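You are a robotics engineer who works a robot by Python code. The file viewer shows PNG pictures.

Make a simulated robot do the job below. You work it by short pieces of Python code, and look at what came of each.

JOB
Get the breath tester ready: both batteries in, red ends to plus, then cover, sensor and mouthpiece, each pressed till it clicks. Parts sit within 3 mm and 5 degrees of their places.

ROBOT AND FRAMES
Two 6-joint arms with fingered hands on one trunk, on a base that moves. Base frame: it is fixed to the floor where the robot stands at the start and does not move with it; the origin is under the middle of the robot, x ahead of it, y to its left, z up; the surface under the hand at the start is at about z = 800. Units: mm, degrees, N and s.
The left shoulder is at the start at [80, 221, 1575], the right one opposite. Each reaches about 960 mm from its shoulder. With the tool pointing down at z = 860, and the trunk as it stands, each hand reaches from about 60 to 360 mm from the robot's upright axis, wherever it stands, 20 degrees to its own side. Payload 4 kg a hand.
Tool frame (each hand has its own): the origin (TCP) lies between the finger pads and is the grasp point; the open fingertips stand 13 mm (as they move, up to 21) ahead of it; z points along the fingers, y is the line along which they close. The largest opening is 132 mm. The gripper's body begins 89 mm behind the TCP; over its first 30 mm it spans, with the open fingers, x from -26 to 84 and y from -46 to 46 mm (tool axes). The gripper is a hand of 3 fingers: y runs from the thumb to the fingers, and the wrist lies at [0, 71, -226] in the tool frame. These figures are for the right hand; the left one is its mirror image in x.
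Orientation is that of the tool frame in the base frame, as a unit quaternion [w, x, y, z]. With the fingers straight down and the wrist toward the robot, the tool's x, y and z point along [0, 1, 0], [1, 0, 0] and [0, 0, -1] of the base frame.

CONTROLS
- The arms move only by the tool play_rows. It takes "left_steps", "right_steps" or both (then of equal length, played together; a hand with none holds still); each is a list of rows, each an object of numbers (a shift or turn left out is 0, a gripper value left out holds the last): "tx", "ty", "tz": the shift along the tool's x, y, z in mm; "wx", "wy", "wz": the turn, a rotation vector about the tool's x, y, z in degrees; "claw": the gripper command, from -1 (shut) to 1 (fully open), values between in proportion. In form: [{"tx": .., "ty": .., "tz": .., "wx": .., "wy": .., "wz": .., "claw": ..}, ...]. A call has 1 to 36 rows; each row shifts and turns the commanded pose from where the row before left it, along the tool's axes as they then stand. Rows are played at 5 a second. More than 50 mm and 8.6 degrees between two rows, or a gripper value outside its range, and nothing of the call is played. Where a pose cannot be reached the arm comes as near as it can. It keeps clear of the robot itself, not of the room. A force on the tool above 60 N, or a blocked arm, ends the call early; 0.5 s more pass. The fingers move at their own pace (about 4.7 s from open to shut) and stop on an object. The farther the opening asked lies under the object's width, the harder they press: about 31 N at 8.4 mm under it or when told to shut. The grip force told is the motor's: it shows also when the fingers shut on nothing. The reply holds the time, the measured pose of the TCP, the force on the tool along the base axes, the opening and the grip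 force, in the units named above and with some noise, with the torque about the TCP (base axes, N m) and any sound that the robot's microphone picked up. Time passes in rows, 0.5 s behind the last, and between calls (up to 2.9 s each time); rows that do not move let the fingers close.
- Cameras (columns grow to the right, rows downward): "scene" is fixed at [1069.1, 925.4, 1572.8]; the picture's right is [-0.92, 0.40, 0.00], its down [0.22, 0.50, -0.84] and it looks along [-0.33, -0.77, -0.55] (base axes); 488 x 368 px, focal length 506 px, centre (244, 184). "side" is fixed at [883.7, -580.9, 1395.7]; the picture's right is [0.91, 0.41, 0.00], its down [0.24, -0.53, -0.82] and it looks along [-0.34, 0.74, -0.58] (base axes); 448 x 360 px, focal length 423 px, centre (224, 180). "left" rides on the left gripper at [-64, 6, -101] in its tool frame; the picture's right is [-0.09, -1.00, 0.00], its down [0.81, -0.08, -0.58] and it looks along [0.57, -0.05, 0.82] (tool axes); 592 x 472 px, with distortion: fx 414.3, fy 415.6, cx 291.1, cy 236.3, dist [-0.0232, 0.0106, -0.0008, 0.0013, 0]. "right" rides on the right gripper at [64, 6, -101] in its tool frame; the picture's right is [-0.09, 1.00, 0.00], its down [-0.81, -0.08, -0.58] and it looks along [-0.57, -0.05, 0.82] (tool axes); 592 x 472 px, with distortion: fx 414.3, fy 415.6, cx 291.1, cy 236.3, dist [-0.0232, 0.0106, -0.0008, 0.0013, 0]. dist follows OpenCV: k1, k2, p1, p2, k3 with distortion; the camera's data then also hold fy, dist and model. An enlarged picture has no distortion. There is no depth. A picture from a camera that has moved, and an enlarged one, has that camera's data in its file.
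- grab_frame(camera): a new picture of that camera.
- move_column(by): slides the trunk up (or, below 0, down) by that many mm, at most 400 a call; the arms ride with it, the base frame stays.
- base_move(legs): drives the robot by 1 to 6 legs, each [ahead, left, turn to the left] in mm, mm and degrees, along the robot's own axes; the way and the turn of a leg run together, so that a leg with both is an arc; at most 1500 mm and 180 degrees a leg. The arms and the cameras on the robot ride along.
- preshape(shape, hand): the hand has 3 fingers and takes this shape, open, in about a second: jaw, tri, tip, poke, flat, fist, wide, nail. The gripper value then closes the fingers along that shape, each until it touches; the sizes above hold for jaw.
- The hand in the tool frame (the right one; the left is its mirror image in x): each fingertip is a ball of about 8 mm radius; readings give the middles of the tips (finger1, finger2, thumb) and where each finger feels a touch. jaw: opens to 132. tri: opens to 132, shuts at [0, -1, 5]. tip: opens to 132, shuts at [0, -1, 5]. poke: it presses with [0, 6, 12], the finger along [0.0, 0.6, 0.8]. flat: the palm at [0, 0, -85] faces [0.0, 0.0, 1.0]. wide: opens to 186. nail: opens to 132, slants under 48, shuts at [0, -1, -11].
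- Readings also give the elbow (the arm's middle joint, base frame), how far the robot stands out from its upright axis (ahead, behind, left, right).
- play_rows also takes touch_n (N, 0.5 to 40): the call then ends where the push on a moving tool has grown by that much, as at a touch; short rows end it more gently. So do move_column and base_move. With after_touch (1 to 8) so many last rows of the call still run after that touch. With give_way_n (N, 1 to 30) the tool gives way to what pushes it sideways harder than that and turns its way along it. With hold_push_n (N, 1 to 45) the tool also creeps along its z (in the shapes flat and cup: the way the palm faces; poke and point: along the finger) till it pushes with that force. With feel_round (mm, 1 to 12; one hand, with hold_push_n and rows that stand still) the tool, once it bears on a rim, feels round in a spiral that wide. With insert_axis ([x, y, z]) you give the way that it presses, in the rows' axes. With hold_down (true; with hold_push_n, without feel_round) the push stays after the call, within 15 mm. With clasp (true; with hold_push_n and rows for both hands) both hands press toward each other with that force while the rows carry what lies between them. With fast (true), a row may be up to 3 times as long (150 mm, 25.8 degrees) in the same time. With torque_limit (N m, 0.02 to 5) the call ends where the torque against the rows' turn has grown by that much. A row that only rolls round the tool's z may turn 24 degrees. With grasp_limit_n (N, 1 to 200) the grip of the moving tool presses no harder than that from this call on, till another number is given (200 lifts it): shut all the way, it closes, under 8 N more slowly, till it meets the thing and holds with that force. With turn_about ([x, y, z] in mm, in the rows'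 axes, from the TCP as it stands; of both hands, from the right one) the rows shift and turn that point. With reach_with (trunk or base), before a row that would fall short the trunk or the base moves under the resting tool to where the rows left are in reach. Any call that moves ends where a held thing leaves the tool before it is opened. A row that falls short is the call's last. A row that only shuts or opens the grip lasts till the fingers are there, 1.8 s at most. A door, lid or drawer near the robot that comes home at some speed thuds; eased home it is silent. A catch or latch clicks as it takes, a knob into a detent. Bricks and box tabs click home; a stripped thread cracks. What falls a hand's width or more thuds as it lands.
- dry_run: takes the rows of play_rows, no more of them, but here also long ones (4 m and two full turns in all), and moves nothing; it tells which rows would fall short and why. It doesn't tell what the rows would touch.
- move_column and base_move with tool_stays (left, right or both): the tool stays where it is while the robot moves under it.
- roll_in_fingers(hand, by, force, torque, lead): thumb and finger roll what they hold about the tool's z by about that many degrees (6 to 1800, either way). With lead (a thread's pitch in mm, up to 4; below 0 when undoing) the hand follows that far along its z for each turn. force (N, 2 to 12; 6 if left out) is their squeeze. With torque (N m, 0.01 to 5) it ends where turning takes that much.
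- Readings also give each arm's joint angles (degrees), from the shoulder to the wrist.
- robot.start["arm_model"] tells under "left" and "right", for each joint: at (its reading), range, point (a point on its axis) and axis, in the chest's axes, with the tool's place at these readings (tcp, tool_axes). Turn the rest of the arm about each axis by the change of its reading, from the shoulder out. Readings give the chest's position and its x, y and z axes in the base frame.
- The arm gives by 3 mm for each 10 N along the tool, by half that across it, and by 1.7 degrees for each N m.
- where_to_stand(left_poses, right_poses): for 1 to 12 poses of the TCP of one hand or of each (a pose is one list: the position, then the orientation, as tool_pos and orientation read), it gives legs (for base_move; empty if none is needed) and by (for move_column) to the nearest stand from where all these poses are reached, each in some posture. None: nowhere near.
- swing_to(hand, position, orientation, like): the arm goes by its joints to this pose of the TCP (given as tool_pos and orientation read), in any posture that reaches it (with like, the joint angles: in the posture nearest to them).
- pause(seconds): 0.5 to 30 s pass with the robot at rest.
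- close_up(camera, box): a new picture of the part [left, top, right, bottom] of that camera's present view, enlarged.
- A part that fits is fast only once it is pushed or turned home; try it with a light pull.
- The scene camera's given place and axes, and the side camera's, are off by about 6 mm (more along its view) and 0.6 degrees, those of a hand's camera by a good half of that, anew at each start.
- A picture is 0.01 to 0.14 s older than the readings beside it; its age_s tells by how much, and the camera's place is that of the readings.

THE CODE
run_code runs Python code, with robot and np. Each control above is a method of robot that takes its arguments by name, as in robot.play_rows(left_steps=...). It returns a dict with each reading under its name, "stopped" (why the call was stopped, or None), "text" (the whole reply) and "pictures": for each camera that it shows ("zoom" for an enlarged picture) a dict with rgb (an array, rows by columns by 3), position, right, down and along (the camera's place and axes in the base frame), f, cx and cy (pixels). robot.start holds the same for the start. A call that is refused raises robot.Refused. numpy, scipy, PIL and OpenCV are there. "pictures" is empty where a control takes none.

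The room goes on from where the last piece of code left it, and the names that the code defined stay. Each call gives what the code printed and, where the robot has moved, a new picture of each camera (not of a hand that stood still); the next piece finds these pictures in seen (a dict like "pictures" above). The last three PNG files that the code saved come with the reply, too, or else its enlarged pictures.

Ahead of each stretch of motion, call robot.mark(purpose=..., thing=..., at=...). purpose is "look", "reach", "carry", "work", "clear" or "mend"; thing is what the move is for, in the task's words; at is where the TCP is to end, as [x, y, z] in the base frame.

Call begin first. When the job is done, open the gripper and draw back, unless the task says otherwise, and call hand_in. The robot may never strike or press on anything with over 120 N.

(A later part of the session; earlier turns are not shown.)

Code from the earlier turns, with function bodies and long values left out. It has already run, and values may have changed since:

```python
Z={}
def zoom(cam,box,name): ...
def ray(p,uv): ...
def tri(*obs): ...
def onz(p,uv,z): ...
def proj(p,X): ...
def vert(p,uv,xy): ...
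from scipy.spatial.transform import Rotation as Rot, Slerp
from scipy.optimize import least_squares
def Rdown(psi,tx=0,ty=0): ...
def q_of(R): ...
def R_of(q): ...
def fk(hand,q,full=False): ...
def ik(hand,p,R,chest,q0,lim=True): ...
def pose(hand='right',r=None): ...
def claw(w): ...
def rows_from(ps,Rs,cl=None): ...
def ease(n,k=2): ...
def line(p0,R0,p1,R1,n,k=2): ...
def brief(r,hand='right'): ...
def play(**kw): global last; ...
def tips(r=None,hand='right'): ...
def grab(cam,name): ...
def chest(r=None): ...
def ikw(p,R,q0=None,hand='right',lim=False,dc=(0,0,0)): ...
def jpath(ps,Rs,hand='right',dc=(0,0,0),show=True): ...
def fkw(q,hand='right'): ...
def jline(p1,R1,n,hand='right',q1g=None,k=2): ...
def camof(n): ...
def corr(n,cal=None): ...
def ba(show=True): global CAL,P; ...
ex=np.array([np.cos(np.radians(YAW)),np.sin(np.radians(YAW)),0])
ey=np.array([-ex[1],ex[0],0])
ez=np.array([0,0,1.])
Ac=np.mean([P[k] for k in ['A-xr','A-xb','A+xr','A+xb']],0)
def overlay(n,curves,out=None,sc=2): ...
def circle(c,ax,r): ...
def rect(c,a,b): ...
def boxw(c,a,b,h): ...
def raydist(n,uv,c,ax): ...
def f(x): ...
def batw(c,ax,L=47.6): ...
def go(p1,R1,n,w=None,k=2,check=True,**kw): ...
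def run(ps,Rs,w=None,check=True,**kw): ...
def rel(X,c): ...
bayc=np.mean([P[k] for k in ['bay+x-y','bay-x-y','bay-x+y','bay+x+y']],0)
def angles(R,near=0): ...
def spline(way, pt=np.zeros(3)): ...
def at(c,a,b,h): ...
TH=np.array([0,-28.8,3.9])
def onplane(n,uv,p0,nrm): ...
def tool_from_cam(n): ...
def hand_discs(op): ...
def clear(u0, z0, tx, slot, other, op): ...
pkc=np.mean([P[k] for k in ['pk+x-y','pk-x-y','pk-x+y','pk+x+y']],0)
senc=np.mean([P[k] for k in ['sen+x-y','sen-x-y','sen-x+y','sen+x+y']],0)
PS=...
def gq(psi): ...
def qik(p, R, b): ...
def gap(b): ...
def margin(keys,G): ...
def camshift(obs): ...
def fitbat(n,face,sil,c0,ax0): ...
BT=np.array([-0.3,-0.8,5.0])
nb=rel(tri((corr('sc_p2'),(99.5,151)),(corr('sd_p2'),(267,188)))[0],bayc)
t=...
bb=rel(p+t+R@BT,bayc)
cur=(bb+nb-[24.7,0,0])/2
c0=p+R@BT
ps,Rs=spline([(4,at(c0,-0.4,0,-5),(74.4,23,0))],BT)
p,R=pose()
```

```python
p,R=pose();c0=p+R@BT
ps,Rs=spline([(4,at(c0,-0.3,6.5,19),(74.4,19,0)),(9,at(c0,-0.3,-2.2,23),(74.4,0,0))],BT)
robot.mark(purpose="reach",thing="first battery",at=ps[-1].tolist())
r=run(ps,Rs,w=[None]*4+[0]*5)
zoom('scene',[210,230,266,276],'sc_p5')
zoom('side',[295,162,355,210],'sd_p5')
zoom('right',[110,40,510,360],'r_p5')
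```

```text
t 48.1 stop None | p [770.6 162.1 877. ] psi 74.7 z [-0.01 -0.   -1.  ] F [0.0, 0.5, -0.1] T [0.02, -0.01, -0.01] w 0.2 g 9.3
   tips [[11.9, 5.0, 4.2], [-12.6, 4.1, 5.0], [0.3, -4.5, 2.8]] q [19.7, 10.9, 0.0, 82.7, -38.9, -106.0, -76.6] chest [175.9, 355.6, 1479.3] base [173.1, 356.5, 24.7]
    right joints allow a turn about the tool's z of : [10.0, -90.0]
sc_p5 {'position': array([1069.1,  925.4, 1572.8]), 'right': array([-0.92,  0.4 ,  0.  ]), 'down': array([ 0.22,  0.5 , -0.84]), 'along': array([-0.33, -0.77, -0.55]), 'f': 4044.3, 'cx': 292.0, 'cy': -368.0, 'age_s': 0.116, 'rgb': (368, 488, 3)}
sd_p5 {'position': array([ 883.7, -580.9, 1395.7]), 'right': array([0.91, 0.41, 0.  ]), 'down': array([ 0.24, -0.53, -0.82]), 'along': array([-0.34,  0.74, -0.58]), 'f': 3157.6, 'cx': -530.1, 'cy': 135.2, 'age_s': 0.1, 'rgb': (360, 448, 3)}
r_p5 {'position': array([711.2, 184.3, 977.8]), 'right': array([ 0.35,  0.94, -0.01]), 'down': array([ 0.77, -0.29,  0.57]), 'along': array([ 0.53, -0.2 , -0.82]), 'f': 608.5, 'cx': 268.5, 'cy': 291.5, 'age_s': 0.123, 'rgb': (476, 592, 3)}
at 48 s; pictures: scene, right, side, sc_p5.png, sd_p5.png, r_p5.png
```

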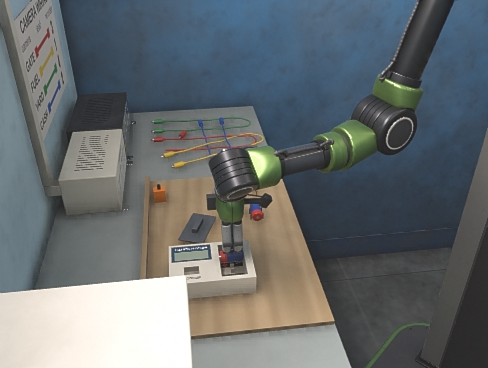

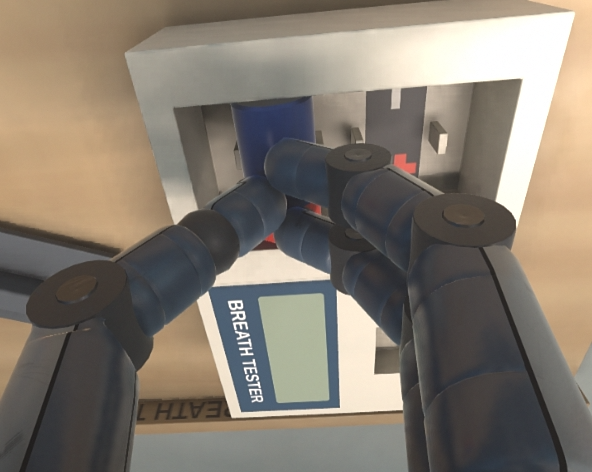

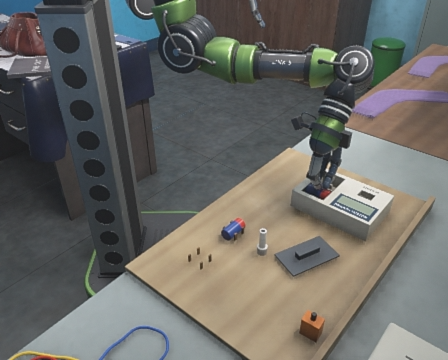

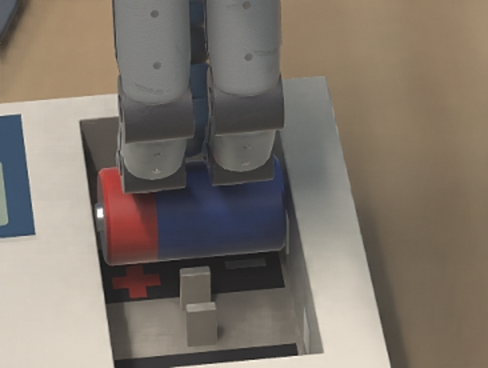

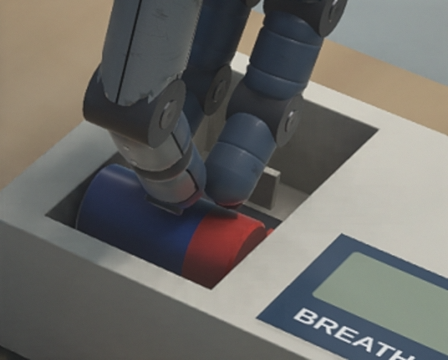

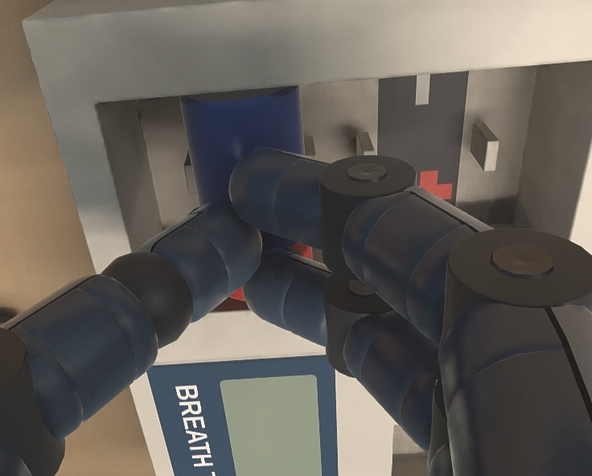

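```python
print('nub',rel(onplane('sc_p5',(98,218),at(bayc,0,-21.9,0),ey),bayc))
t=camshift([('r_p5',(95,102),P['bay-x-y']),('r_p5',(23,18),P['dev-x-y']),('r_p5',(491,155),P['clip4']),('r_p5',(370,157),P['clip3'])][:3])
p,R=pose();print(rel(p,bayc))
robot.mark(purpose="work",thing="first battery",at=(p+[0,0,-14]).tolist())
r=play(right_steps=[dict(tx=-0.7,tz=2)]+[dict(tz=2)]*10,touch_n=22)
print(r['text'])
zoom('scene',[210,230,266,276],'sc_p6')
zoom('side',[295,162,355,210],'sd_p6')
```

```text
nub [ 24.31 -21.9  -11.33]
shift [-2.19 -1.95 -0.07] [0.33, 0.5, 0.32]
[  2.69 -18.84  17.57]
t 51.1 stop stopped in row 11 (right hand): the force on the tool changed by as much as was asked; the commanded pose now lies on the row's line, as far along as the tool got | p [772.3 163.  864.4] psi 74.6 z [-0.   -0.01 -1.  ] F [-0.6, 0.1, 1.9] T [0.0, 0.03, -0.01] w 0.2 g 12.6
   tips [[12.0, 2.8, 3.2], [-11.8, 2.8, 3.9], [-0.1, -1.1, 1.4]] q [19.5, 11.1, 0.0, 80.5, -38.7, -104.4, -75.0] chest [176.1, 355.5, 1479.1] base [173.1, 356.5, 24.7]
    right joints allow a turn about the tool's z of : [20.0, -90.0]
    heard : snap
    stopped in row 11 (right hand) : the force on the tool changed by as much as was asked; the commanded pose now lies on the row's line, as far along as the tool got
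time: 51.1
left_tool_pos: [428.7, 848.8, 1055.1]
left_orientation: [0.171, 0.362, 0.831, 0.386]
left_wrist_force: [-0.6, 0.7, 0.3]
left_torque: [0.01, -0.01, -0.01]
left_gripper_width: 131.9
left_grasp_force: 0.1
left_shape: jaw
left_fingertips: [[-11.4, 73.8, 5.1], [11.9, 74.5, 4.7], [0.1, -75.1, 4.3]]
left_joint angles: [18.9, -15.3, 0.0, 136.9, 0.5, -111.6, -0.7]
left_elbow: [108.8, 546.3, 1110.6]
right_tool_pos: [772.3, 163.0, 864.4]
right_orientation: [-0.001, 0.134, 0.991, -0.004]
right_wrist_force: [-0.6, 0.1, 1.9]
right_torque: [0.0, 0.03, -0.01]
right_gripper_width: 0.2
right_grasp_force: 12.6
right_shape: tip
right_fingertips: [[12.0, 2.8, 3.2], [-11.8, 2.8, 3.9], [-0.1, -1.1, 1.4]]
right_joint angles: [19.5, 11.1, 0.0, 80.5, -38.7, -104.4, -75.0]
right_elbow: [448.0, 198.8, 1117.5]
right joints allow a turn about the tool's z of: [20.0, -90.0]
trunk travel left (down, up): [-733.0, 107.0]
robot x, y, heading: [173.1, 356.5, 24.7]
stands out: [569.0, 290.0, 378.0, 474.0]
chest position: [176.1, 355.5, 1479.1]
chest axes: [[0.9076, 0.4199, -0.0017], [-0.4199, 0.9076, 0.0004], [0.0017, 0.0004, 1.0]]
heard: snap
stopped in row 11 (right hand): the force on the tool changed by as much as was asked; the commanded pose now lies on the row's line, as far along as the tool got
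sc_p6 {'position': array([1069.1,  925.4, 1572.8]), 'right': array([-0.92,  0.4 ,  0.  ]), 'down': array([ 0.22,  0.5 , -0.84]), 'along': array([-0.33, -0.77, -0.55]), 'f': 4044.3, 'cx': 292.0, 'cy': -368.0, 'age_s': 0.118, 'rgb': (368, 488, 3)}
sd_p6 {'position': array([ 883.7, -580.9, 1395.7]), 'right': array([0.91, 0.41, 0.  ]), 'down': array([ 0.24, -0.53, -0.82]), 'along': array([-0.34,  0.74, -0.58]), 'f': 3157.6, 'cx': -530.1, 'cy': 135.2, 'age_s': 0.102, 'rgb': (360, 448, 3)}
at 51 s; pictures: scene, right, side, sc_p6.png, sd_p6.png
```

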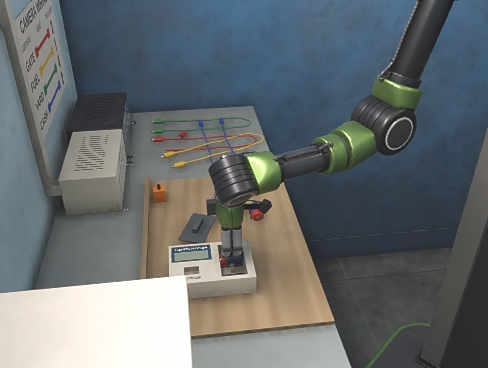

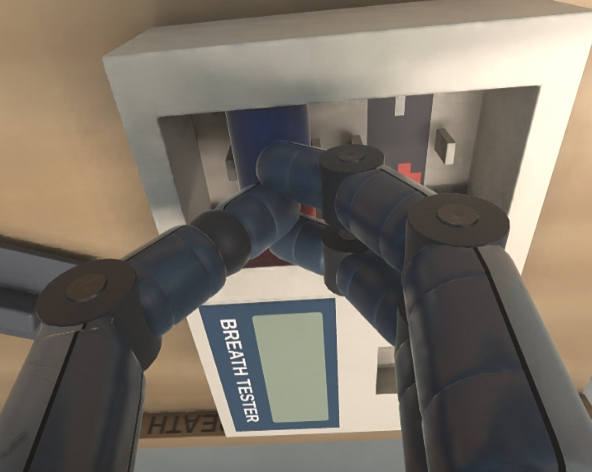

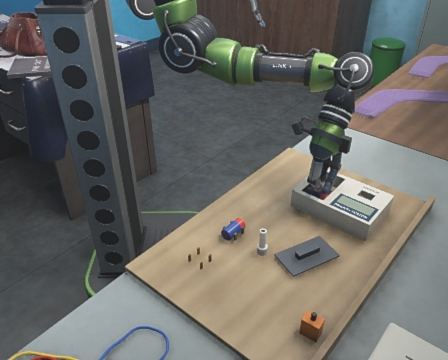

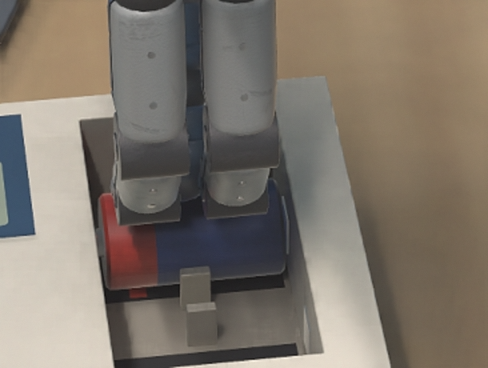

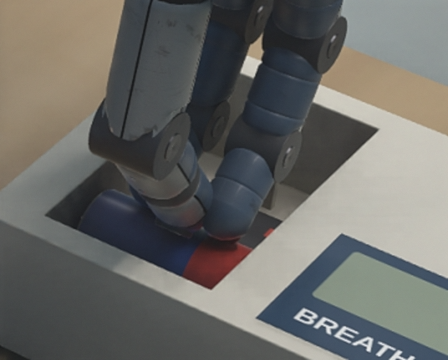

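```python
print('nub',rel(onplane('sc_p6',(99,243),at(bayc,0,-21.9,0),ey),bayc))
OFF=-1.5*ex-2*ey   # true = reading + OFF
p,R=pose();t0=p+R@TH
ps,Rs=spline([(3,t0+[0,0,30],(76,0,0)),(10,at(Ac,45,60,62),(122,0,0)),(17,at(Ac-OFF,0,-38,42),(164.4,-2,0)),(21,at(Ac-OFF,0,-40,7),(164.4,-2,0))],TH)
robot.mark(purpose="reach",thing="second battery",at=ps[-1].tolist())
print(max(np.linalg.norm([a['wx'],a['wy'],a['wz']]) for a in rows_from(ps,Rs)))
r=run(ps,Rs,w=[None]*3+[40]*18)
print(rel(tips(),Ac))
zoom('scene',[225,178,295,231],'sc_A1')
zoom('side',[190,200,270,264],'sd_A1')
zoom('right',[90,170,340,370],'r_A1')
```

```text
nub [ 24.24 -21.9  -20.21]
8.472841063883738
right hand would fall short: row 14, 15, 16, 17 (row 14: joint 6 at its end (1 is at the shoulder); short by 21.0 mm and 7.0 degrees; another posture of the arm reaches the last pose; with reach_with the robot looks for a place from which the rows are in reach)
right fingertips at the last pose, as now bent (base frame): [[593.0, -34.0, 830.0], [600.0, -11.0, 830.0], [601.0, -24.0, 832.0]]
[[  19.   11.   80.  -39. -105.  -75.    0.]
 [  19.   11.   82.  -39. -106.  -76.    0.]
 [  20.   11.   85.  -39. -107.  -78.    0.]
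 [  20.   11.   86.  -40. -108.  -79.    0.]
 [  20.   10.   88.  -40. -106.  -82.    0.]
 [  21.    7.   91.  -40. -103.  -87.    0.]
 [  22.    4.   95.  -41.  -98.  -94.    0.]
 [  24.   -1.   99.  -40.  -92. -102.    0.]
 [  27.   -5.  104.  -38.  -85. -111.    0.]
 [  31.   -8.  107.  -34.  -78. -120.    0.]
 [  35.  -11.  110.  -30.  -72. -129.    0.]
 [  39.  -14.  112.  -25.  -66. -140.    0.]
 [  45.  -16.  113.  -16.  -61. -154.    0.]
 [  52.  -17.  114.   -6.  -58. -171.    0.]
 [  59.  -17.  114.    4.  -58. -187.    0.]
 [  64.  -17.  113.   13.  -60. -201.    0.]
 [  68.  -16.  112.   17.  -62. -209.    0.]
 [  69.  -16.  111.   19.  -62. -212.    0.]
 [  69.  -16.  109.   20.  -61. -213.    0.]
 [  69.  -15.  107.   20.  -59. -214.    0.]
 [  69.  -15.  105.   20.  -58. -215.    0.]
 [  69.  -15.  105.   21.  -57. -215.    0.]]
Traceback (most recent call last):
  File "code47", line 8, in <module>
    r=run(ps,Rs,w=[None]*3+[40]*18)
  File "code21", line 11, in run
    if 'fall short' in t: print(t);jpath(ps,Rs);raise RuntimeError('short')
                                                ^^^^^^^^^^^^^^^^^^^^^^^^^^^
RuntimeError: short
at 51 s; pictures: scene, side
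```

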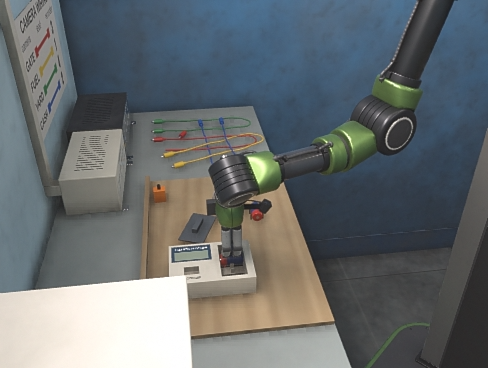

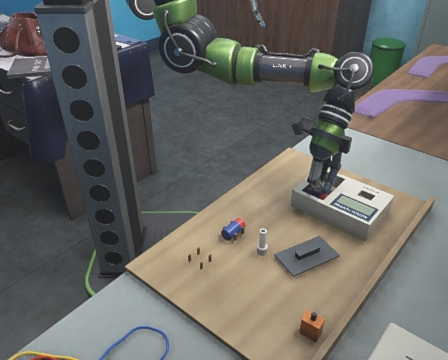

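```python
def gap(b):
    a=np.radians(b[:,2]+15.3);return 513-(b[:,0]*.9646-b[:,1]*.2639)-(190*abs(np.cos(a))+150*abs(np.sin(a))+100)
def margin(keys,G):
    m=[]
    for k in keys:
        d,j6,j7=qik(PS[k][0],Rdown(*PS[k][1]),G);m.append(np.minimum(np.minimum((718-d)/2,114-j6),170-(j7%360)))
    return np.array(m)
Rp=Rdown(135)
PS['Apush']=(at(Ac,0,-40,7)-Rp@TH,(135,0,0));PS['mp']=([707.7,-18.9,829],(105,0,0));PS['mpput']=(pkc+[0,0,40],(115,0,0));PS['sen']=(senc+[0,0,-2],(79,0,0))
keys=[k for k in PS if k[0]!='B'];print(keys)
for hd in (24.7,32,40):
  for cz in (1479,1450):
    G2=np.array(np.meshgrid(np.arange(100,260,5),np.arange(150,380,5),[hd],[cz])).reshape(4,-1).T.astype(float);G2=G2[gap(G2)>62]
    M=margin(keys,G2);mm=M.min(0);i=np.argmax(mm);print(G2[i],gap(G2[i:i+1]),M[:,i].round(0))
print(gap(np.array([[173,356,24.7,0]])))
for k in ['sc','sd']:
    pass
zoom('scene',[330,250,488,368],'sc_base2')
print([ (onz(corr('sc_base2'),uv,285)) for uv in [(120,360),(160,290),(230,228),(300,228)]])
```

```text
['press', 'Aput', 'Ahov', 'Apush', 'Agrip', 'cov', 'covput', 'sen', 'senup', 'senput', 'mp', 'mpput', 'senhov']
[ 145.   245.    24.7 1479. ] [95.82] [ 5. 12.  7. 35.  6. 32. 27.  9. 26.  5. 38. 29. 10.]
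[ 120.   250.    24.7 1450. ] [121.26] [ 3.  9.  5. 32.  4. 29. 24.  7. 24.  3. 35. 28.  9.]
[ 125.  225.   32. 1479.] [112.71] [ 5. 12.  7. 34.  5. 31. 27.  9. 26.  6. 38. 29. 10.]
[ 100.  230.   32. 1450.] [138.15] [ 3.  9.  5. 31.  3. 29. 24.  6. 25.  3. 35. 28.  9.]
[ 105.  200.   40. 1479.] [133.01] [ 5. 12.  7. 34.  5. 31. 27.  8. 26.  5. 38. 29. 10.]
[ 100.  210.   40. 1450.] [140.47] [ 1.  8.  3. 29.  1. 28. 23. 13. 24. 11. 35. 26.  6.]
[98.11]
sc_base2 {'position': array([1069.1,  925.4, 1572.8]), 'right': array([-0.92,  0.4 ,  0.  ]), 'down': array([ 0.22,  0.5 , -0.84]), 'along': array([-0.33, -0.77, -0.55]), 'f': 1561.4, 'cx': -265.6, 'cy': -200.3, 'age_s': 0.118, 'rgb': (368, 488, 3)}
[array([335.52, 182.72, 285.  ]), array([248.69, 128.37, 285.  ]), array([130.92,  90.29, 285.  ]), array([ 62.4 , 119.57, 285.  ])]
at 51 s; pictures: sc_base2.png
```

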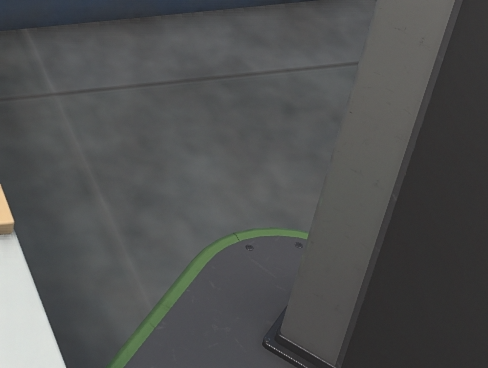

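```python
robot.mark(purpose="reach",thing="second battery",at=PS['Apush'][0].tolist())
p,R=pose()
ps,Rs=spline([(3,p+[0,0,26],(76,0,0)),(6,p+[-15,3,38],(90,0,0))])
r=run(ps,Rs,w=[None]*2+[40]*4)
last=robot.base_move(legs=[[-74,-94,0]]);brief(last)
grab('right','r7')
ps,Rs=spline([(8,at(Ac-OFF,5,-34,58),(132,-2,0)),(13,at(Ac-OFF,0,-41,7),(140,-2,0))],TH)
print(rel(np.array([a+b@TH for a,b in zip(ps,Rs)]),Ac))
r=run(ps,Rs,w=40)
print(rel(tips(),Ac))
zoom('scene',[225,178,295,231],'sc_A1')
zoom('side',[190,200,270,264],'sd_A1')
zoom('right',[90,150,390,390],'r_A1')
```

```text
t 52.7 stop None | p [755.4 163.4 903.4] psi 89.8 z [-0.01  0.01 -1.  ] F [-1.2, 0.5, -0.1] T [0.0, -0.02, 0.0] w 39.6 g 0.0
   tips [[12.4, 27.9, 4.9], [-11.3, 27.7, 5.2], [0.4, -29.5, 3.8]] q [18.8, 5.8, 0.0, 93.5, -40.3, -101.3, -91.3] chest [175.7, 357.7, 1480.4] base [173.0, 356.6, 24.7]
    right joints allow a turn about the tool's z of : [20.0, -80.0]
t 54.8 stop None | p [728.7  49.1 901.6] psi 89.8 z [-0.01  0.   -1.  ] F [0.1, 0.3, 0.2] T [0.0, 0.02, 0.03] w 39.6 g 0.0
   tips [[12.4, 27.9, 4.9], [-11.3, 27.7, 5.2], [0.4, -29.5, 3.8]] q [18.7, 5.9, 0.0, 93.4, -40.3, -101.4, -91.2] chest [148.6, 241.7, 1478.6] base [143.5, 239.3, 24.7]
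[[ 83.97  38.18  72.59]
 [ 80.83  35.41  72.32]
 [ 72.51  28.07  71.53]
 [ 60.67  17.57  70.27]
 [ 46.95   5.37  68.56]
 [ 33.02  -7.13  66.45]
 [ 20.54 -18.47  63.96]
 [ 11.14 -27.24  61.13]
 [  6.5  -32.    58.  ]
 [  4.88 -34.18  50.6 ]
 [  3.5  -36.1   37.69]
 [  2.44 -37.63  23.38]
 [  1.75 -38.64  11.78]
 [  1.5  -39.     7.  ]]
t 57.7 stop None | p [605.5 -14.4 836.2] psi -220.0 z [-0.03  0.02 -1.  ] F [0.7, -1.2, 0.2] T [0.03, 0.03, 0.02] w 39.6 g 0.0
   tips [[12.4, 27.9, 4.9], [-11.3, 27.7, 5.2], [0.4, -29.5, 3.8]] q [35.5, -19.6, 0.0, 107.8, -21.4, -56.1, -143.6] chest [145.7, 239.2, 1480.3] base [143.5, 239.4, 24.7]
    right joints allow a turn about the tool's z of : [90.0, -10.0]
[[-55.91 -28.03   7.4 ]
 [-45.93  -6.53   7.05]
 [  1.31 -40.86   6.27]]
sc_A1 {'position': array([1069.1,  925.4, 1572.8]), 'right': array([-0.92,  0.4 ,  0.  ]), 'down': array([ 0.22,  0.5 , -0.84]), 'along': array([-0.33, -0.77, -0.55]), 'f': 3510.1, 'cx': 132.9, 'cy': 41.7, 'age_s': 0.103, 'rgb': (368, 488, 3)}
sd_A1 {'position': array([ 883.7, -580.9, 1395.7]), 'right': array([0.91, 0.41, 0.  ]), 'down': array([ 0.24, -0.53, -0.82]), 'along': array([-0.34,  0.74, -0.58]), 'f': 2368.2, 'cx': 190.4, 'cy': -111.2, 'age_s': 0.12, 'rgb': (360, 448, 3)}
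r_A1 {'position': array([562.9, -62. , 938.4]), 'right': array([-0.7 ,  0.71,  0.04]), 'down': array([0.6 , 0.56, 0.57]), 'along': array([ 0.39,  0.42, -0.82]), 'f': 811.2, 'cx': 397.7, 'cy': 171.1, 'age_s': 0.111, 'rgb': (476, 592, 3)}
at 58 s; pictures: scene, right, left, side, sc_A1.png, sd_A1.png, r_A1.png
```

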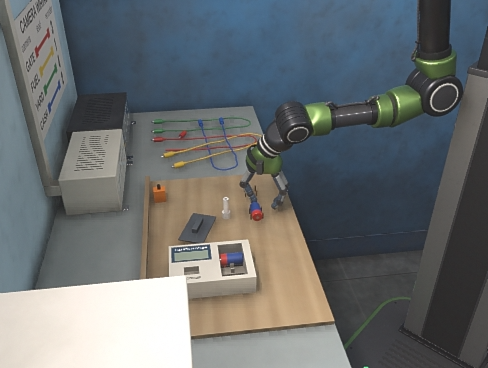

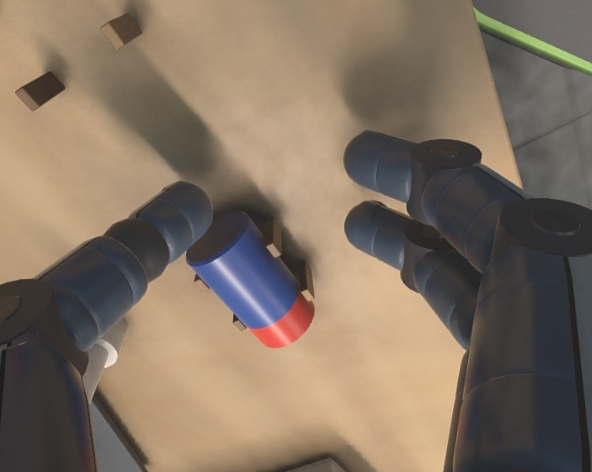

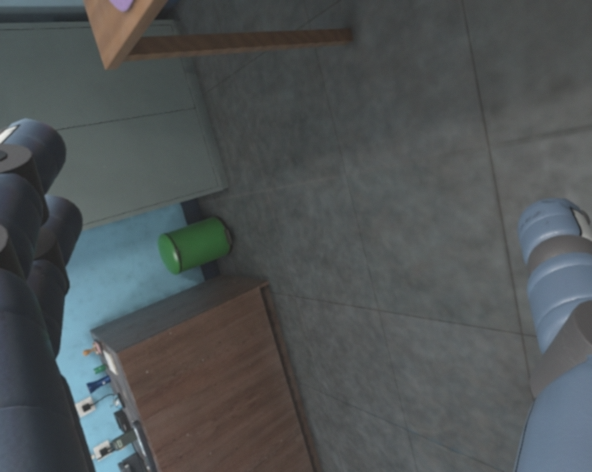

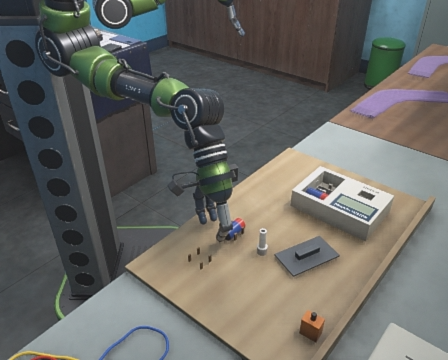

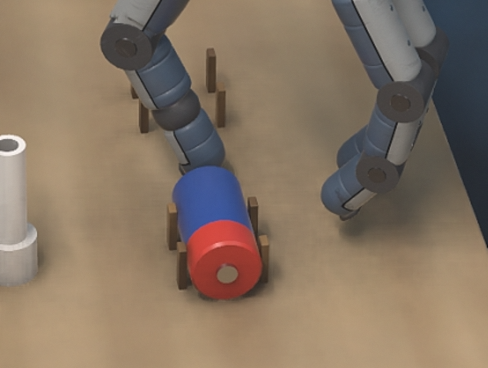

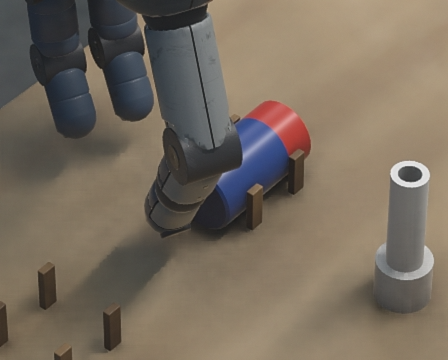

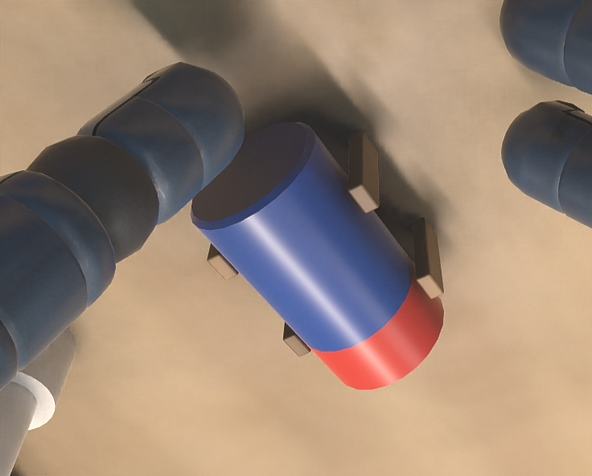

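```python
Z['r8']=seen['right']
def unz(uv,box,n): 
    # pixel of an enlarged picture -> undistorted ray -> pixel in the plain picture r
    p=Z[n];return ((uv[0]-p['cx'])/p['f'],(uv[1]-p['cy'])/p['f'])
def same_pose(n,ref):
    for k in ('position','right','down','along'): Z[n][k]=Z[ref][k]
same_pose('r_A1','r8')
t=camshift([('r_A1',(364,196),P['A-xb']),('r_A1',(430,286),P['A-xr']),('r_A1',(222,267),P['A+xb']),('r_A1',(297,346),P['A+xr']),('r8',(113,37),P['B-xb']),('r8',(28,99),P['B+xb'])])
pt,Rt=tool_from_cam('r8');pt=pt+t
p,R=pose();OFF=pt-p;print('OFF',rel(OFF,0),'thumb',rel(pt+Rt@TH,Ac), 'fixed cams f2',rel(tri((corr('sc_A1'),(340,196)),(corr('sd_A1'),(133,102)))[0],Ac),rel(pt+Rt@[-11.8,28,5],Ac))
if np.linalg.norm(OFF)<5:
    ps,Rs=spline([(3,at(Ac-OFF,0,-29,7.5),(145,-2,0)),(9,at(Ac-OFF,0,2.5,7.5),(158,-2,0))],TH)
    robot.mark(purpose="work",thing="second battery",at=ps[-1].tolist())
    r=run(ps,Rs,touch_n=5)
    print(rel(tips()+OFF,Ac))
    zoom('scene',[225,182,295,235],'sc_A2')
    zoom('side',[195,195,275,259],'sd_A2')
    zoom('right',[70,110,400,374],'r_A2')
```

```text
shift [-1.42  0.14  1.09] [0.29, 0.12, 0.12, 0.17, 0.16, 0.16]
OFF [-0.98 -0.13  2.01] thumb [ -0.16 -40.4    8.27] fixed cams f2 [-45.98  -6.8    8.24] [-46.91  -6.05   9.19]
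t 59.9 stop None | p [612.6  18.8 836.9] psi -202.0 z [-0.03  0.01 -1.  ] F [0.0, 0.0, -0.4] T [0.0, -0.02, 0.02] w 39.7 g 0.1
   tips [[12.4, 27.9, 4.9], [-11.3, 27.7, 5.2], [0.4, -29.5, 3.8]] q [31.7, -20.6, 0.0, 108.4, -12.1, -51.0, -160.3] chest [145.7, 239.2, 1480.3] base [143.6, 239.4, 24.7]
    right joints allow a turn about the tool's z of : [100.0, 0.0]
[[-57.54  -3.8    9.91]
 [-54.7   19.73   9.53]
 [  0.85   1.71   9.19]]
sc_A2 {'position': array([1069.1,  925.4, 1572.8]), 'right': array([-0.92,  0.4 ,  0.  ]), 'down': array([ 0.22,  0.5 , -0.84]), 'along': array([-0.33, -0.77, -0.55]), 'f': 3510.1, 'cx': 132.9, 'cy': 13.9, 'age_s': 0.109, 'rgb': (368, 488, 3)}
sd_A2 {'position': array([ 883.7, -580.9, 1395.7]), 'right': array([0.91, 0.41, 0.  ]), 'down': array([ 0.24, -0.53, -0.82]), 'along': array([-0.34,  0.74, -0.58]), 'f': 2368.2, 'cx': 162.4, 'cy': -83.2, 'age_s': 0.126, 'rgb': (360, 448, 3)}
r_A2 {'position': array([585.9, -38.8, 938.3]), 'right': array([-0.89,  0.46,  0.03]), 'down': array([0.39, 0.72, 0.57]), 'along': array([ 0.24,  0.52, -0.82]), 'f': 737.3, 'cx': 397.5, 'cy': 227.4, 'age_s': 0.116, 'rgb': (476, 592, 3)}
at 60 s; pictures: scene, right, side, sc_A2.png, sd_A2.png, r_A2.png
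```

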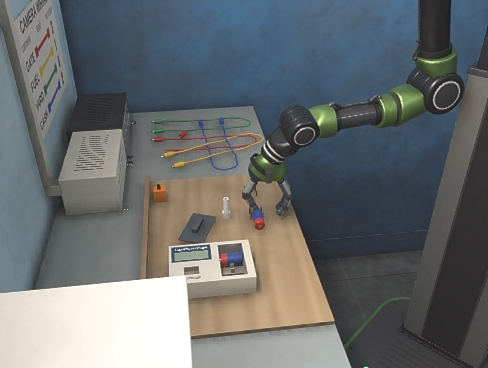

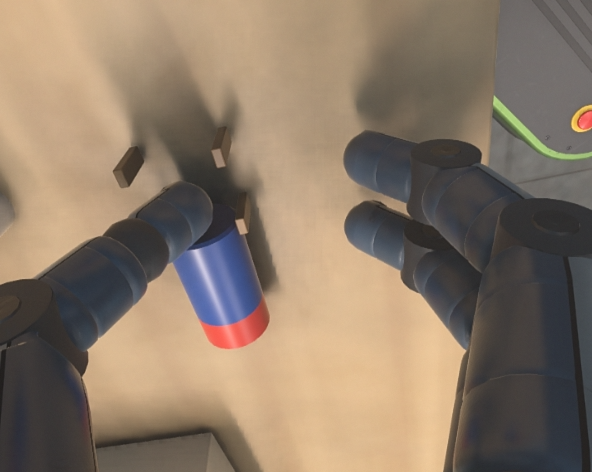

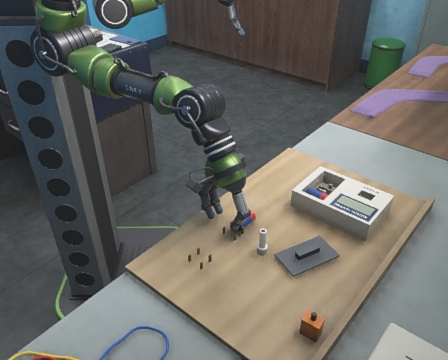

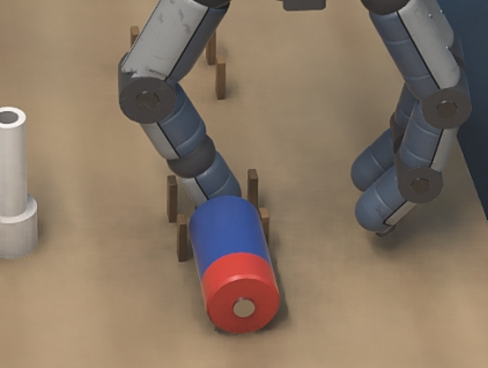

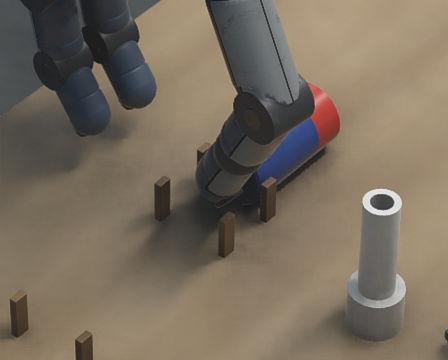

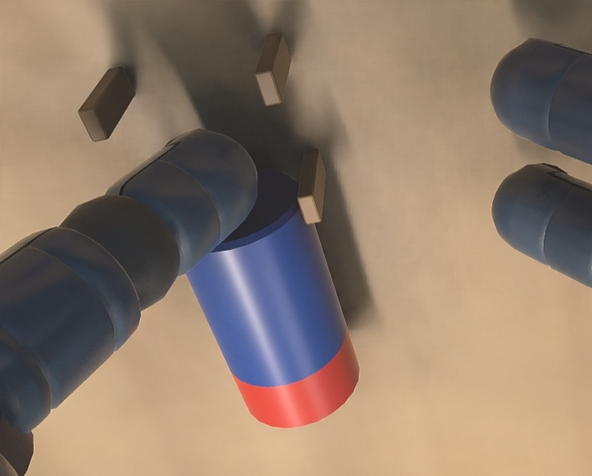

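```python
n1=rel(onz(corr('sc_A2'),(244,308),825),Ac);n0=rel(onz(corr('sc_A1'),(227,274),825),Ac);print(n0,n1)
sA=n1[1]-n0[1];A2=at(Ac,n1[0]/2,sA,0)
OFF=-0.7*ex-0.3*ey+1.5*ez
c=Ac-OFF
ps,Rs=spline([(2,at(c,4,-0.5,14),(159,-2,0)),(5,at(c,25,5,20),(161,-2,0)),(8,at(c,28.7,sA-2,13),(164,-1.5,0)),(12,at(c,28.7,sA+0.5,0.2),(164.4,-1.5,0))],TH)
robot.mark(purpose="reach",thing="second battery",at=ps[-1].tolist())
r=run(ps,Rs)
print(rel(tips()+OFF,A2))
zoom('scene',[225,182,295,235],'sc_A3')
zoom('right',[160,90,410,290],'r_A3')
```

```text
[ 0.25 23.54  0.  ] [-0.03 59.23  0.  ]
t 62.6 stop None | p [648.   42.6 828.8] psi -195.8 z [-0.03  0.01 -1.  ] F [0.1, -1.1, -0.2] T [0.0, -0.05, 0.02] w 39.7 g 0.0
   tips [[12.4, 27.9, 4.9], [-11.3, 27.7, 5.2], [0.4, -29.5, 3.8]] q [27.7, -15.9, 0.0, 103.3, -10.5, -50.1, -162.9] chest [145.9, 239.3, 1480.3] base [143.6, 239.4, 24.7]
    right joints allow a turn about the tool's z of : [110.0, 0.0]
[[-28.36 -10.32   1.12]
 [-28.09  13.38   0.8 ]
 [ 29.09   1.5    0.75]]
sc_A3 {'position': array([1069.1,  925.4, 1572.8]), 'right': array([-0.92,  0.4 ,  0.  ]), 'down': array([ 0.22,  0.5 , -0.84]), 'along': array([-0.33, -0.77, -0.55]), 'f': 3510.1, 'cx': 132.9, 'cy': 13.9, 'age_s': 0.122, 'rgb': (368, 488, 3)}
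r_A3 {'position': array([626. , -18.7, 930.1]), 'right': array([-0.93,  0.36,  0.02]), 'down': array([0.31, 0.76, 0.57]), 'along': array([ 0.19,  0.54, -0.82]), 'f': 976.9, 'cx': 310.9, 'cy': 347.3, 'age_s': 0.097, 'rgb': (476, 592, 3)}
at 63 s; pictures: scene, right, side, sc_A3.png, r_A3.png
```

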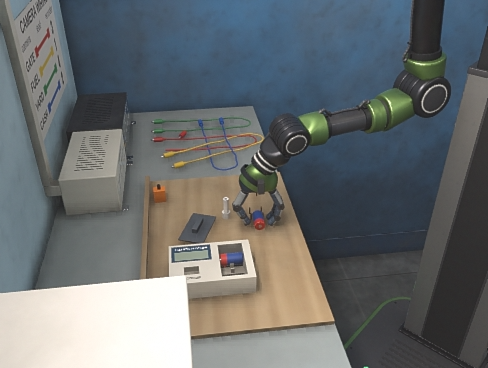

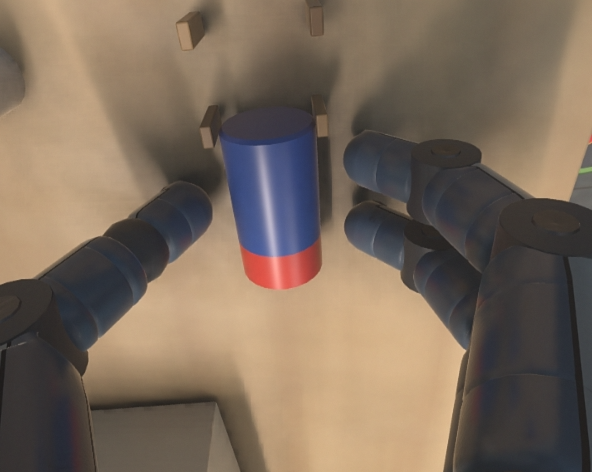

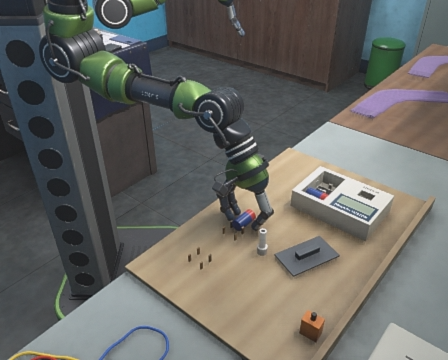

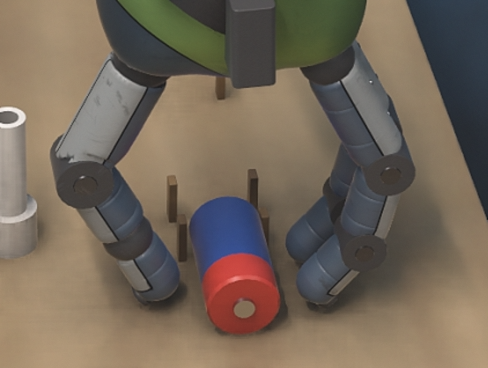

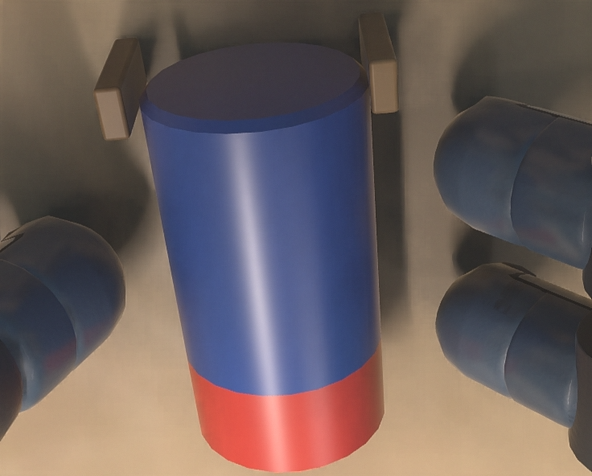

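```python
p,R=pose();p1=p+[0,0,-0.7]
r=run([p]+[p1]*5,[R]*6,w=0,grasp_limit_n=12)
if r['right_gripper_width']>20.5 and r['right_grasp_force']>9:
    robot.mark(purpose="carry",thing="second battery",at=at(bayc,0,19,2).tolist())
    p,R=pose();c0=p+R@BT
    OFF=-1.5*ex-1.5*ey+0.5*ez
    ps,Rs=spline([(3,c0+[0,1,26],(163,-1.5,0)),(7,c0+[14,22,62],(148,-3,0)),(20,at(bayc-OFF,0,19.5,24),(75.5,-14,0)),(22,at(bayc-OFF,0,19.5,17),(74.4,-14,0))],BT)
    print(max(np.linalg.norm([a['wx'],a['wy'],a['wz']]) for a in rows_from(ps,Rs)))
    r=run(ps,Rs)
    p,R=pose();print(rel(p+R@BT,bayc))
    zoom('scene',[210,236,270,281],'sc_q1')
    zoom('side',[298,156,358,204],'sd_q1')
    zoom('right',[160,90,410,290],'r_q1')
```

```text
t 64.6 stop None | p [647.6  42.6 826.6] psi -195.8 z [-0.03  0.01 -1.  ] F [0.6, -0.4, 0.1] T [-0.01, 0.01, 0.03] w 23.3 g 12.2
   tips [[11.9, 18.5, 5.2], [-11.7, 19.1, 5.5], [1.0, -18.9, 3.5]] q [27.7, -15.8, 0.0, 103.1, -10.5, -49.8, -162.9] chest [146.1, 239.2, 1480.3] base [143.6, 239.4, 24.7]
    left_mean force : [-0.06, 0.3, 0.04]
    right_mean force : [0.91, -0.11, -0.11]
    right_touch : [[12.3, 13.4, 3.7], [-11.4, 12.5, 5.5], [-0.4, -13.0, 4.5]]
    right joints allow a turn about the tool's z of : [110.0, 0.0]
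7.320064114386369
t 69.4 stop None | p [778.6 200.3 882.1] psi 74.8 z [ 0.06  0.24 -0.97] F [-0.7, -0.4, -0.7] T [-0.02, 0.02, 0.01] w 23.4 g 11.7
   tips [[11.9, 18.5, 5.2], [-11.9, 18.0, 4.6], [1.0, -18.9, 3.5]] q [8.3, 17.1, 0.0, 77.0, -22.7, -106.8, -62.5] chest [147.9, 240.9, 1480.5] base [143.6, 239.4, 24.7]
    right_touch : [[11.9, 13.1, 3.2], [-10.8, 12.6, 4.2], [0.8, -12.9, 4.0]]
    right joints allow a turn about the tool's z of : [20.0, -110.0]
[ 0.42 20.56 17.63]
sc_q1 {'position': array([1069.1,  925.4, 1572.8]), 'right': array([-0.92,  0.4 ,  0.  ]), 'down': array([ 0.22,  0.5 , -0.84]), 'along': array([-0.33, -0.77, -0.55]), 'f': 4111.7, 'cx': 276.5, 'cy': -421.9, 'age_s': 0.099, 'rgb': (368, 488, 3)}
sd_q1 {'position': array([ 883.7, -580.9, 1395.7]), 'right': array([0.91, 0.41, 0.  ]), 'down': array([ 0.24, -0.53, -0.82]), 'along': array([-0.34,  0.74, -0.58]), 'f': 3157.6, 'cx': -552.5, 'cy': 180.0, 'age_s': 0.116, 'rgb': (360, 448, 3)}
r_q1 {'position': array([711.7, 199.5, 981.4]), 'right': array([0.34, 0.91, 0.24]), 'down': array([ 0.73, -0.42,  0.54]), 'along': array([ 0.59, -0.01, -0.81]), 'f': 976.9, 'cx': 310.9, 'cy': 347.3, 'age_s': 0.106, 'rgb': (476, 592, 3)}
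at 69 s; pictures: scene, right, side, sc_q1.png, sd_q1.png, r_q1.png
```

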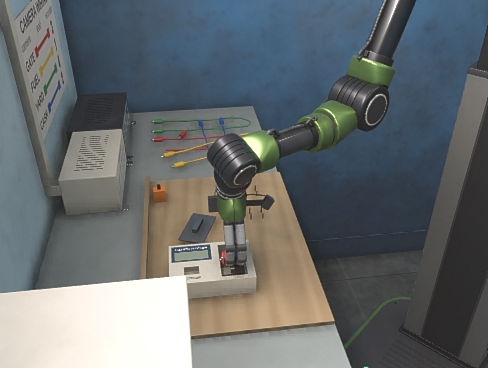

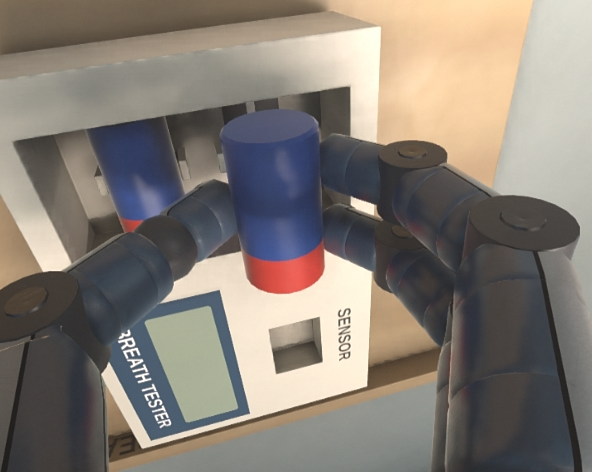

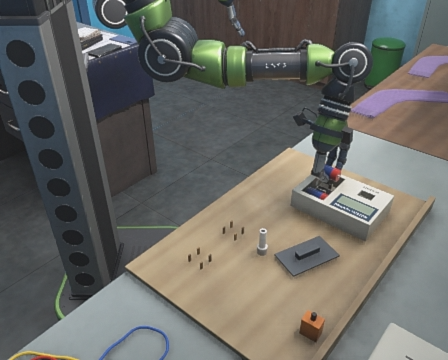

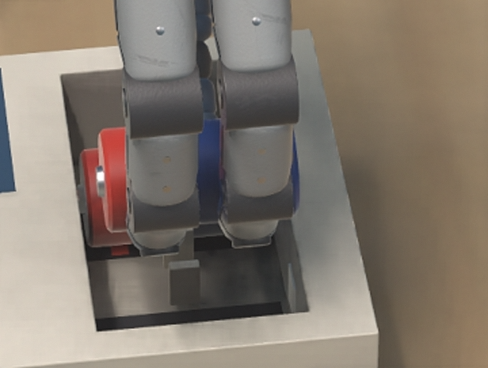

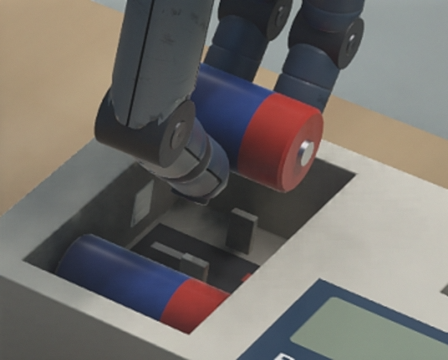

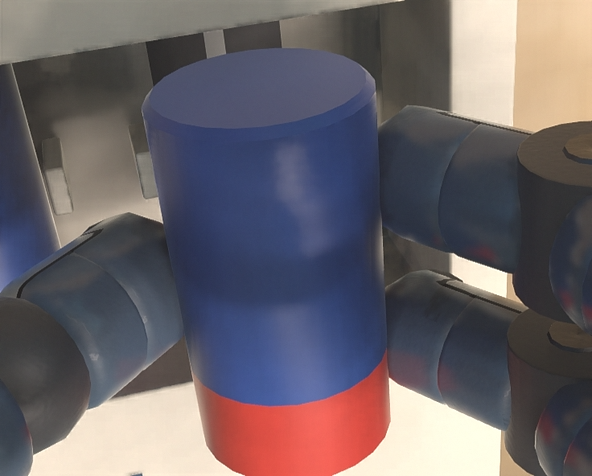

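```python
Z['r9']=seen['right']
nb=rel(tri((corr('sc_q1'),(99,182)),(corr('sd_q1'),(307,154)))[0],bayc);print('nub',nb)
t=camshift([('r9',(13,140),P['bay-x-y']),('r9',(269,328),P['pk-x-y']),('r9',(350,86),P['bay-x+y']),('r9',(381,27),P['dev-x+y']),('r9',(143,447),P['dev+x-y']),('r9',(277,374),P['pk+x-y']),('r9',(319,317),P['pk-x+y']),('r9',(323,363),P['pk+x+y'])])
BT=np.array([-1.2,-0.2,4.1])
p,R=tool_from_cam('r9');bb=rel(p+t+R@BT,bayc);print('bat rel bay',bb)
cur=(bb+nb-[24.5,0,0])/2;print(cur)
if abs(cur[0])<2 and np.linalg.norm(bb-cur)<1:
    p,R=pose();c0=p+R@BT;d=np.array([-0.1,20.0,-3])-cur
    ps,Rs=spline([(2,at(c0,d[0],d[1],-5),(74.4,-15,0)),(8,at(c0,*d),(74.4,-17,0))],BT)
    r=run(ps,Rs,touch_n=2)
    p,R=pose();print(cur+rel(p+R@BT,c0))
    zoom('scene',[210,236,270,281],'sc_q2')
    zoom('side',[298,156,358,204],'sd_q2')
    zoom('right',[60,40,460,360],'r_q2')
```

```text
nub [22.52 19.19 21.73]
shift [-1.46 -2.37  0.99] [0.47, 0.38, 0.21, 0.24, 0.67, 0.22, 0.62, 0.74]
bat rel bay [-0.43 19.25 19.6 ]
[-1.21 19.22 20.66]
at 69 s; pictures: none, as the robot has not moved
```

```python
def pnp(n,obs):
    p=corr(n);D=np.array([ray(p,uv)[1] for uv,X in obs]);X=np.array([X for uv,X in obs]);o=p['position']
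    def f(x): return np.r_[np.cross(X-o-x[:3],Rot.from_rotvec(x[3:],degrees=True).apply(D)).ravel()/0.3,x[3:]/0.25,x[:3]/3]
    s=least_squares(f,np.zeros(6));dR=Rot.from_rotvec(s.x[3:],degrees=True).as_matrix()
    pt,Rt=tool_from_cam(n);print('pnp',s.x,(np.linalg.norm(s.fun[:-6].reshape(-1,3),axis=1)*0.3).round(2))
    return o+s.x[:3]+dR@(pt-o),dR@Rt
pt,Rt=pnp('r9',[((13,140),P['bay-x-y']),((269,328),P['pk-x-y']),((350,86),P['bay-x+y']),((381,27),P['dev-x+y']),((143,447),P['dev+x-y']),((277,374),P['pk+x-y']),((319,317),P['pk-x+y']),((323,363),P['pk+x+y'])])
print(rel(pt+Rt@BT,bayc))
p,R=tool_from_cam('r_q1')
c,ax=fitbat('r_q1',[(147,104),(185,67),(285,48),(345,59),(365,78),(300,119),(220,128)],[(144,130),(191,350),(377,100),(386,300),(201,420),(390,400)],p+R@BT,-R[:,0]);print(R.T@(c-p),R.T@ax)
def batw(c,ax): return [circle(c+ax*a,ax,13) for a in (-24,21.8)]+[circle(c+ax*24.5,ax,3.7)]
cv=batw(at(bayc,-2,19.2,21.7),ex)+batw(at(bayc,-0.2,-21.9,-19.9),ex)+[rect(bayc,26.4*ex,49.3*ey)]
overlay('sc_q1',cv);overlay('sd_q1',cv)
```

```text
pnp [-1.8  -1.1   0.93 -0.36  0.09  0.02] [0.34 0.41 0.1  0.09 0.49 0.28 0.55 0.57]
[-0.39 19.42 19.45]
res [ 0.21 -0.03  0.14 -0.33  0.06 -0.01 -0.08  0.07 -0.36  0.24  0.06  0.13 -0.11  0.01 -0.  ]
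[-0.69 -0.1   3.3 ] [-1. -0. -0.]
at 69 s; pictures: ov_sc_q1.png, ov_sd_q1.png
```

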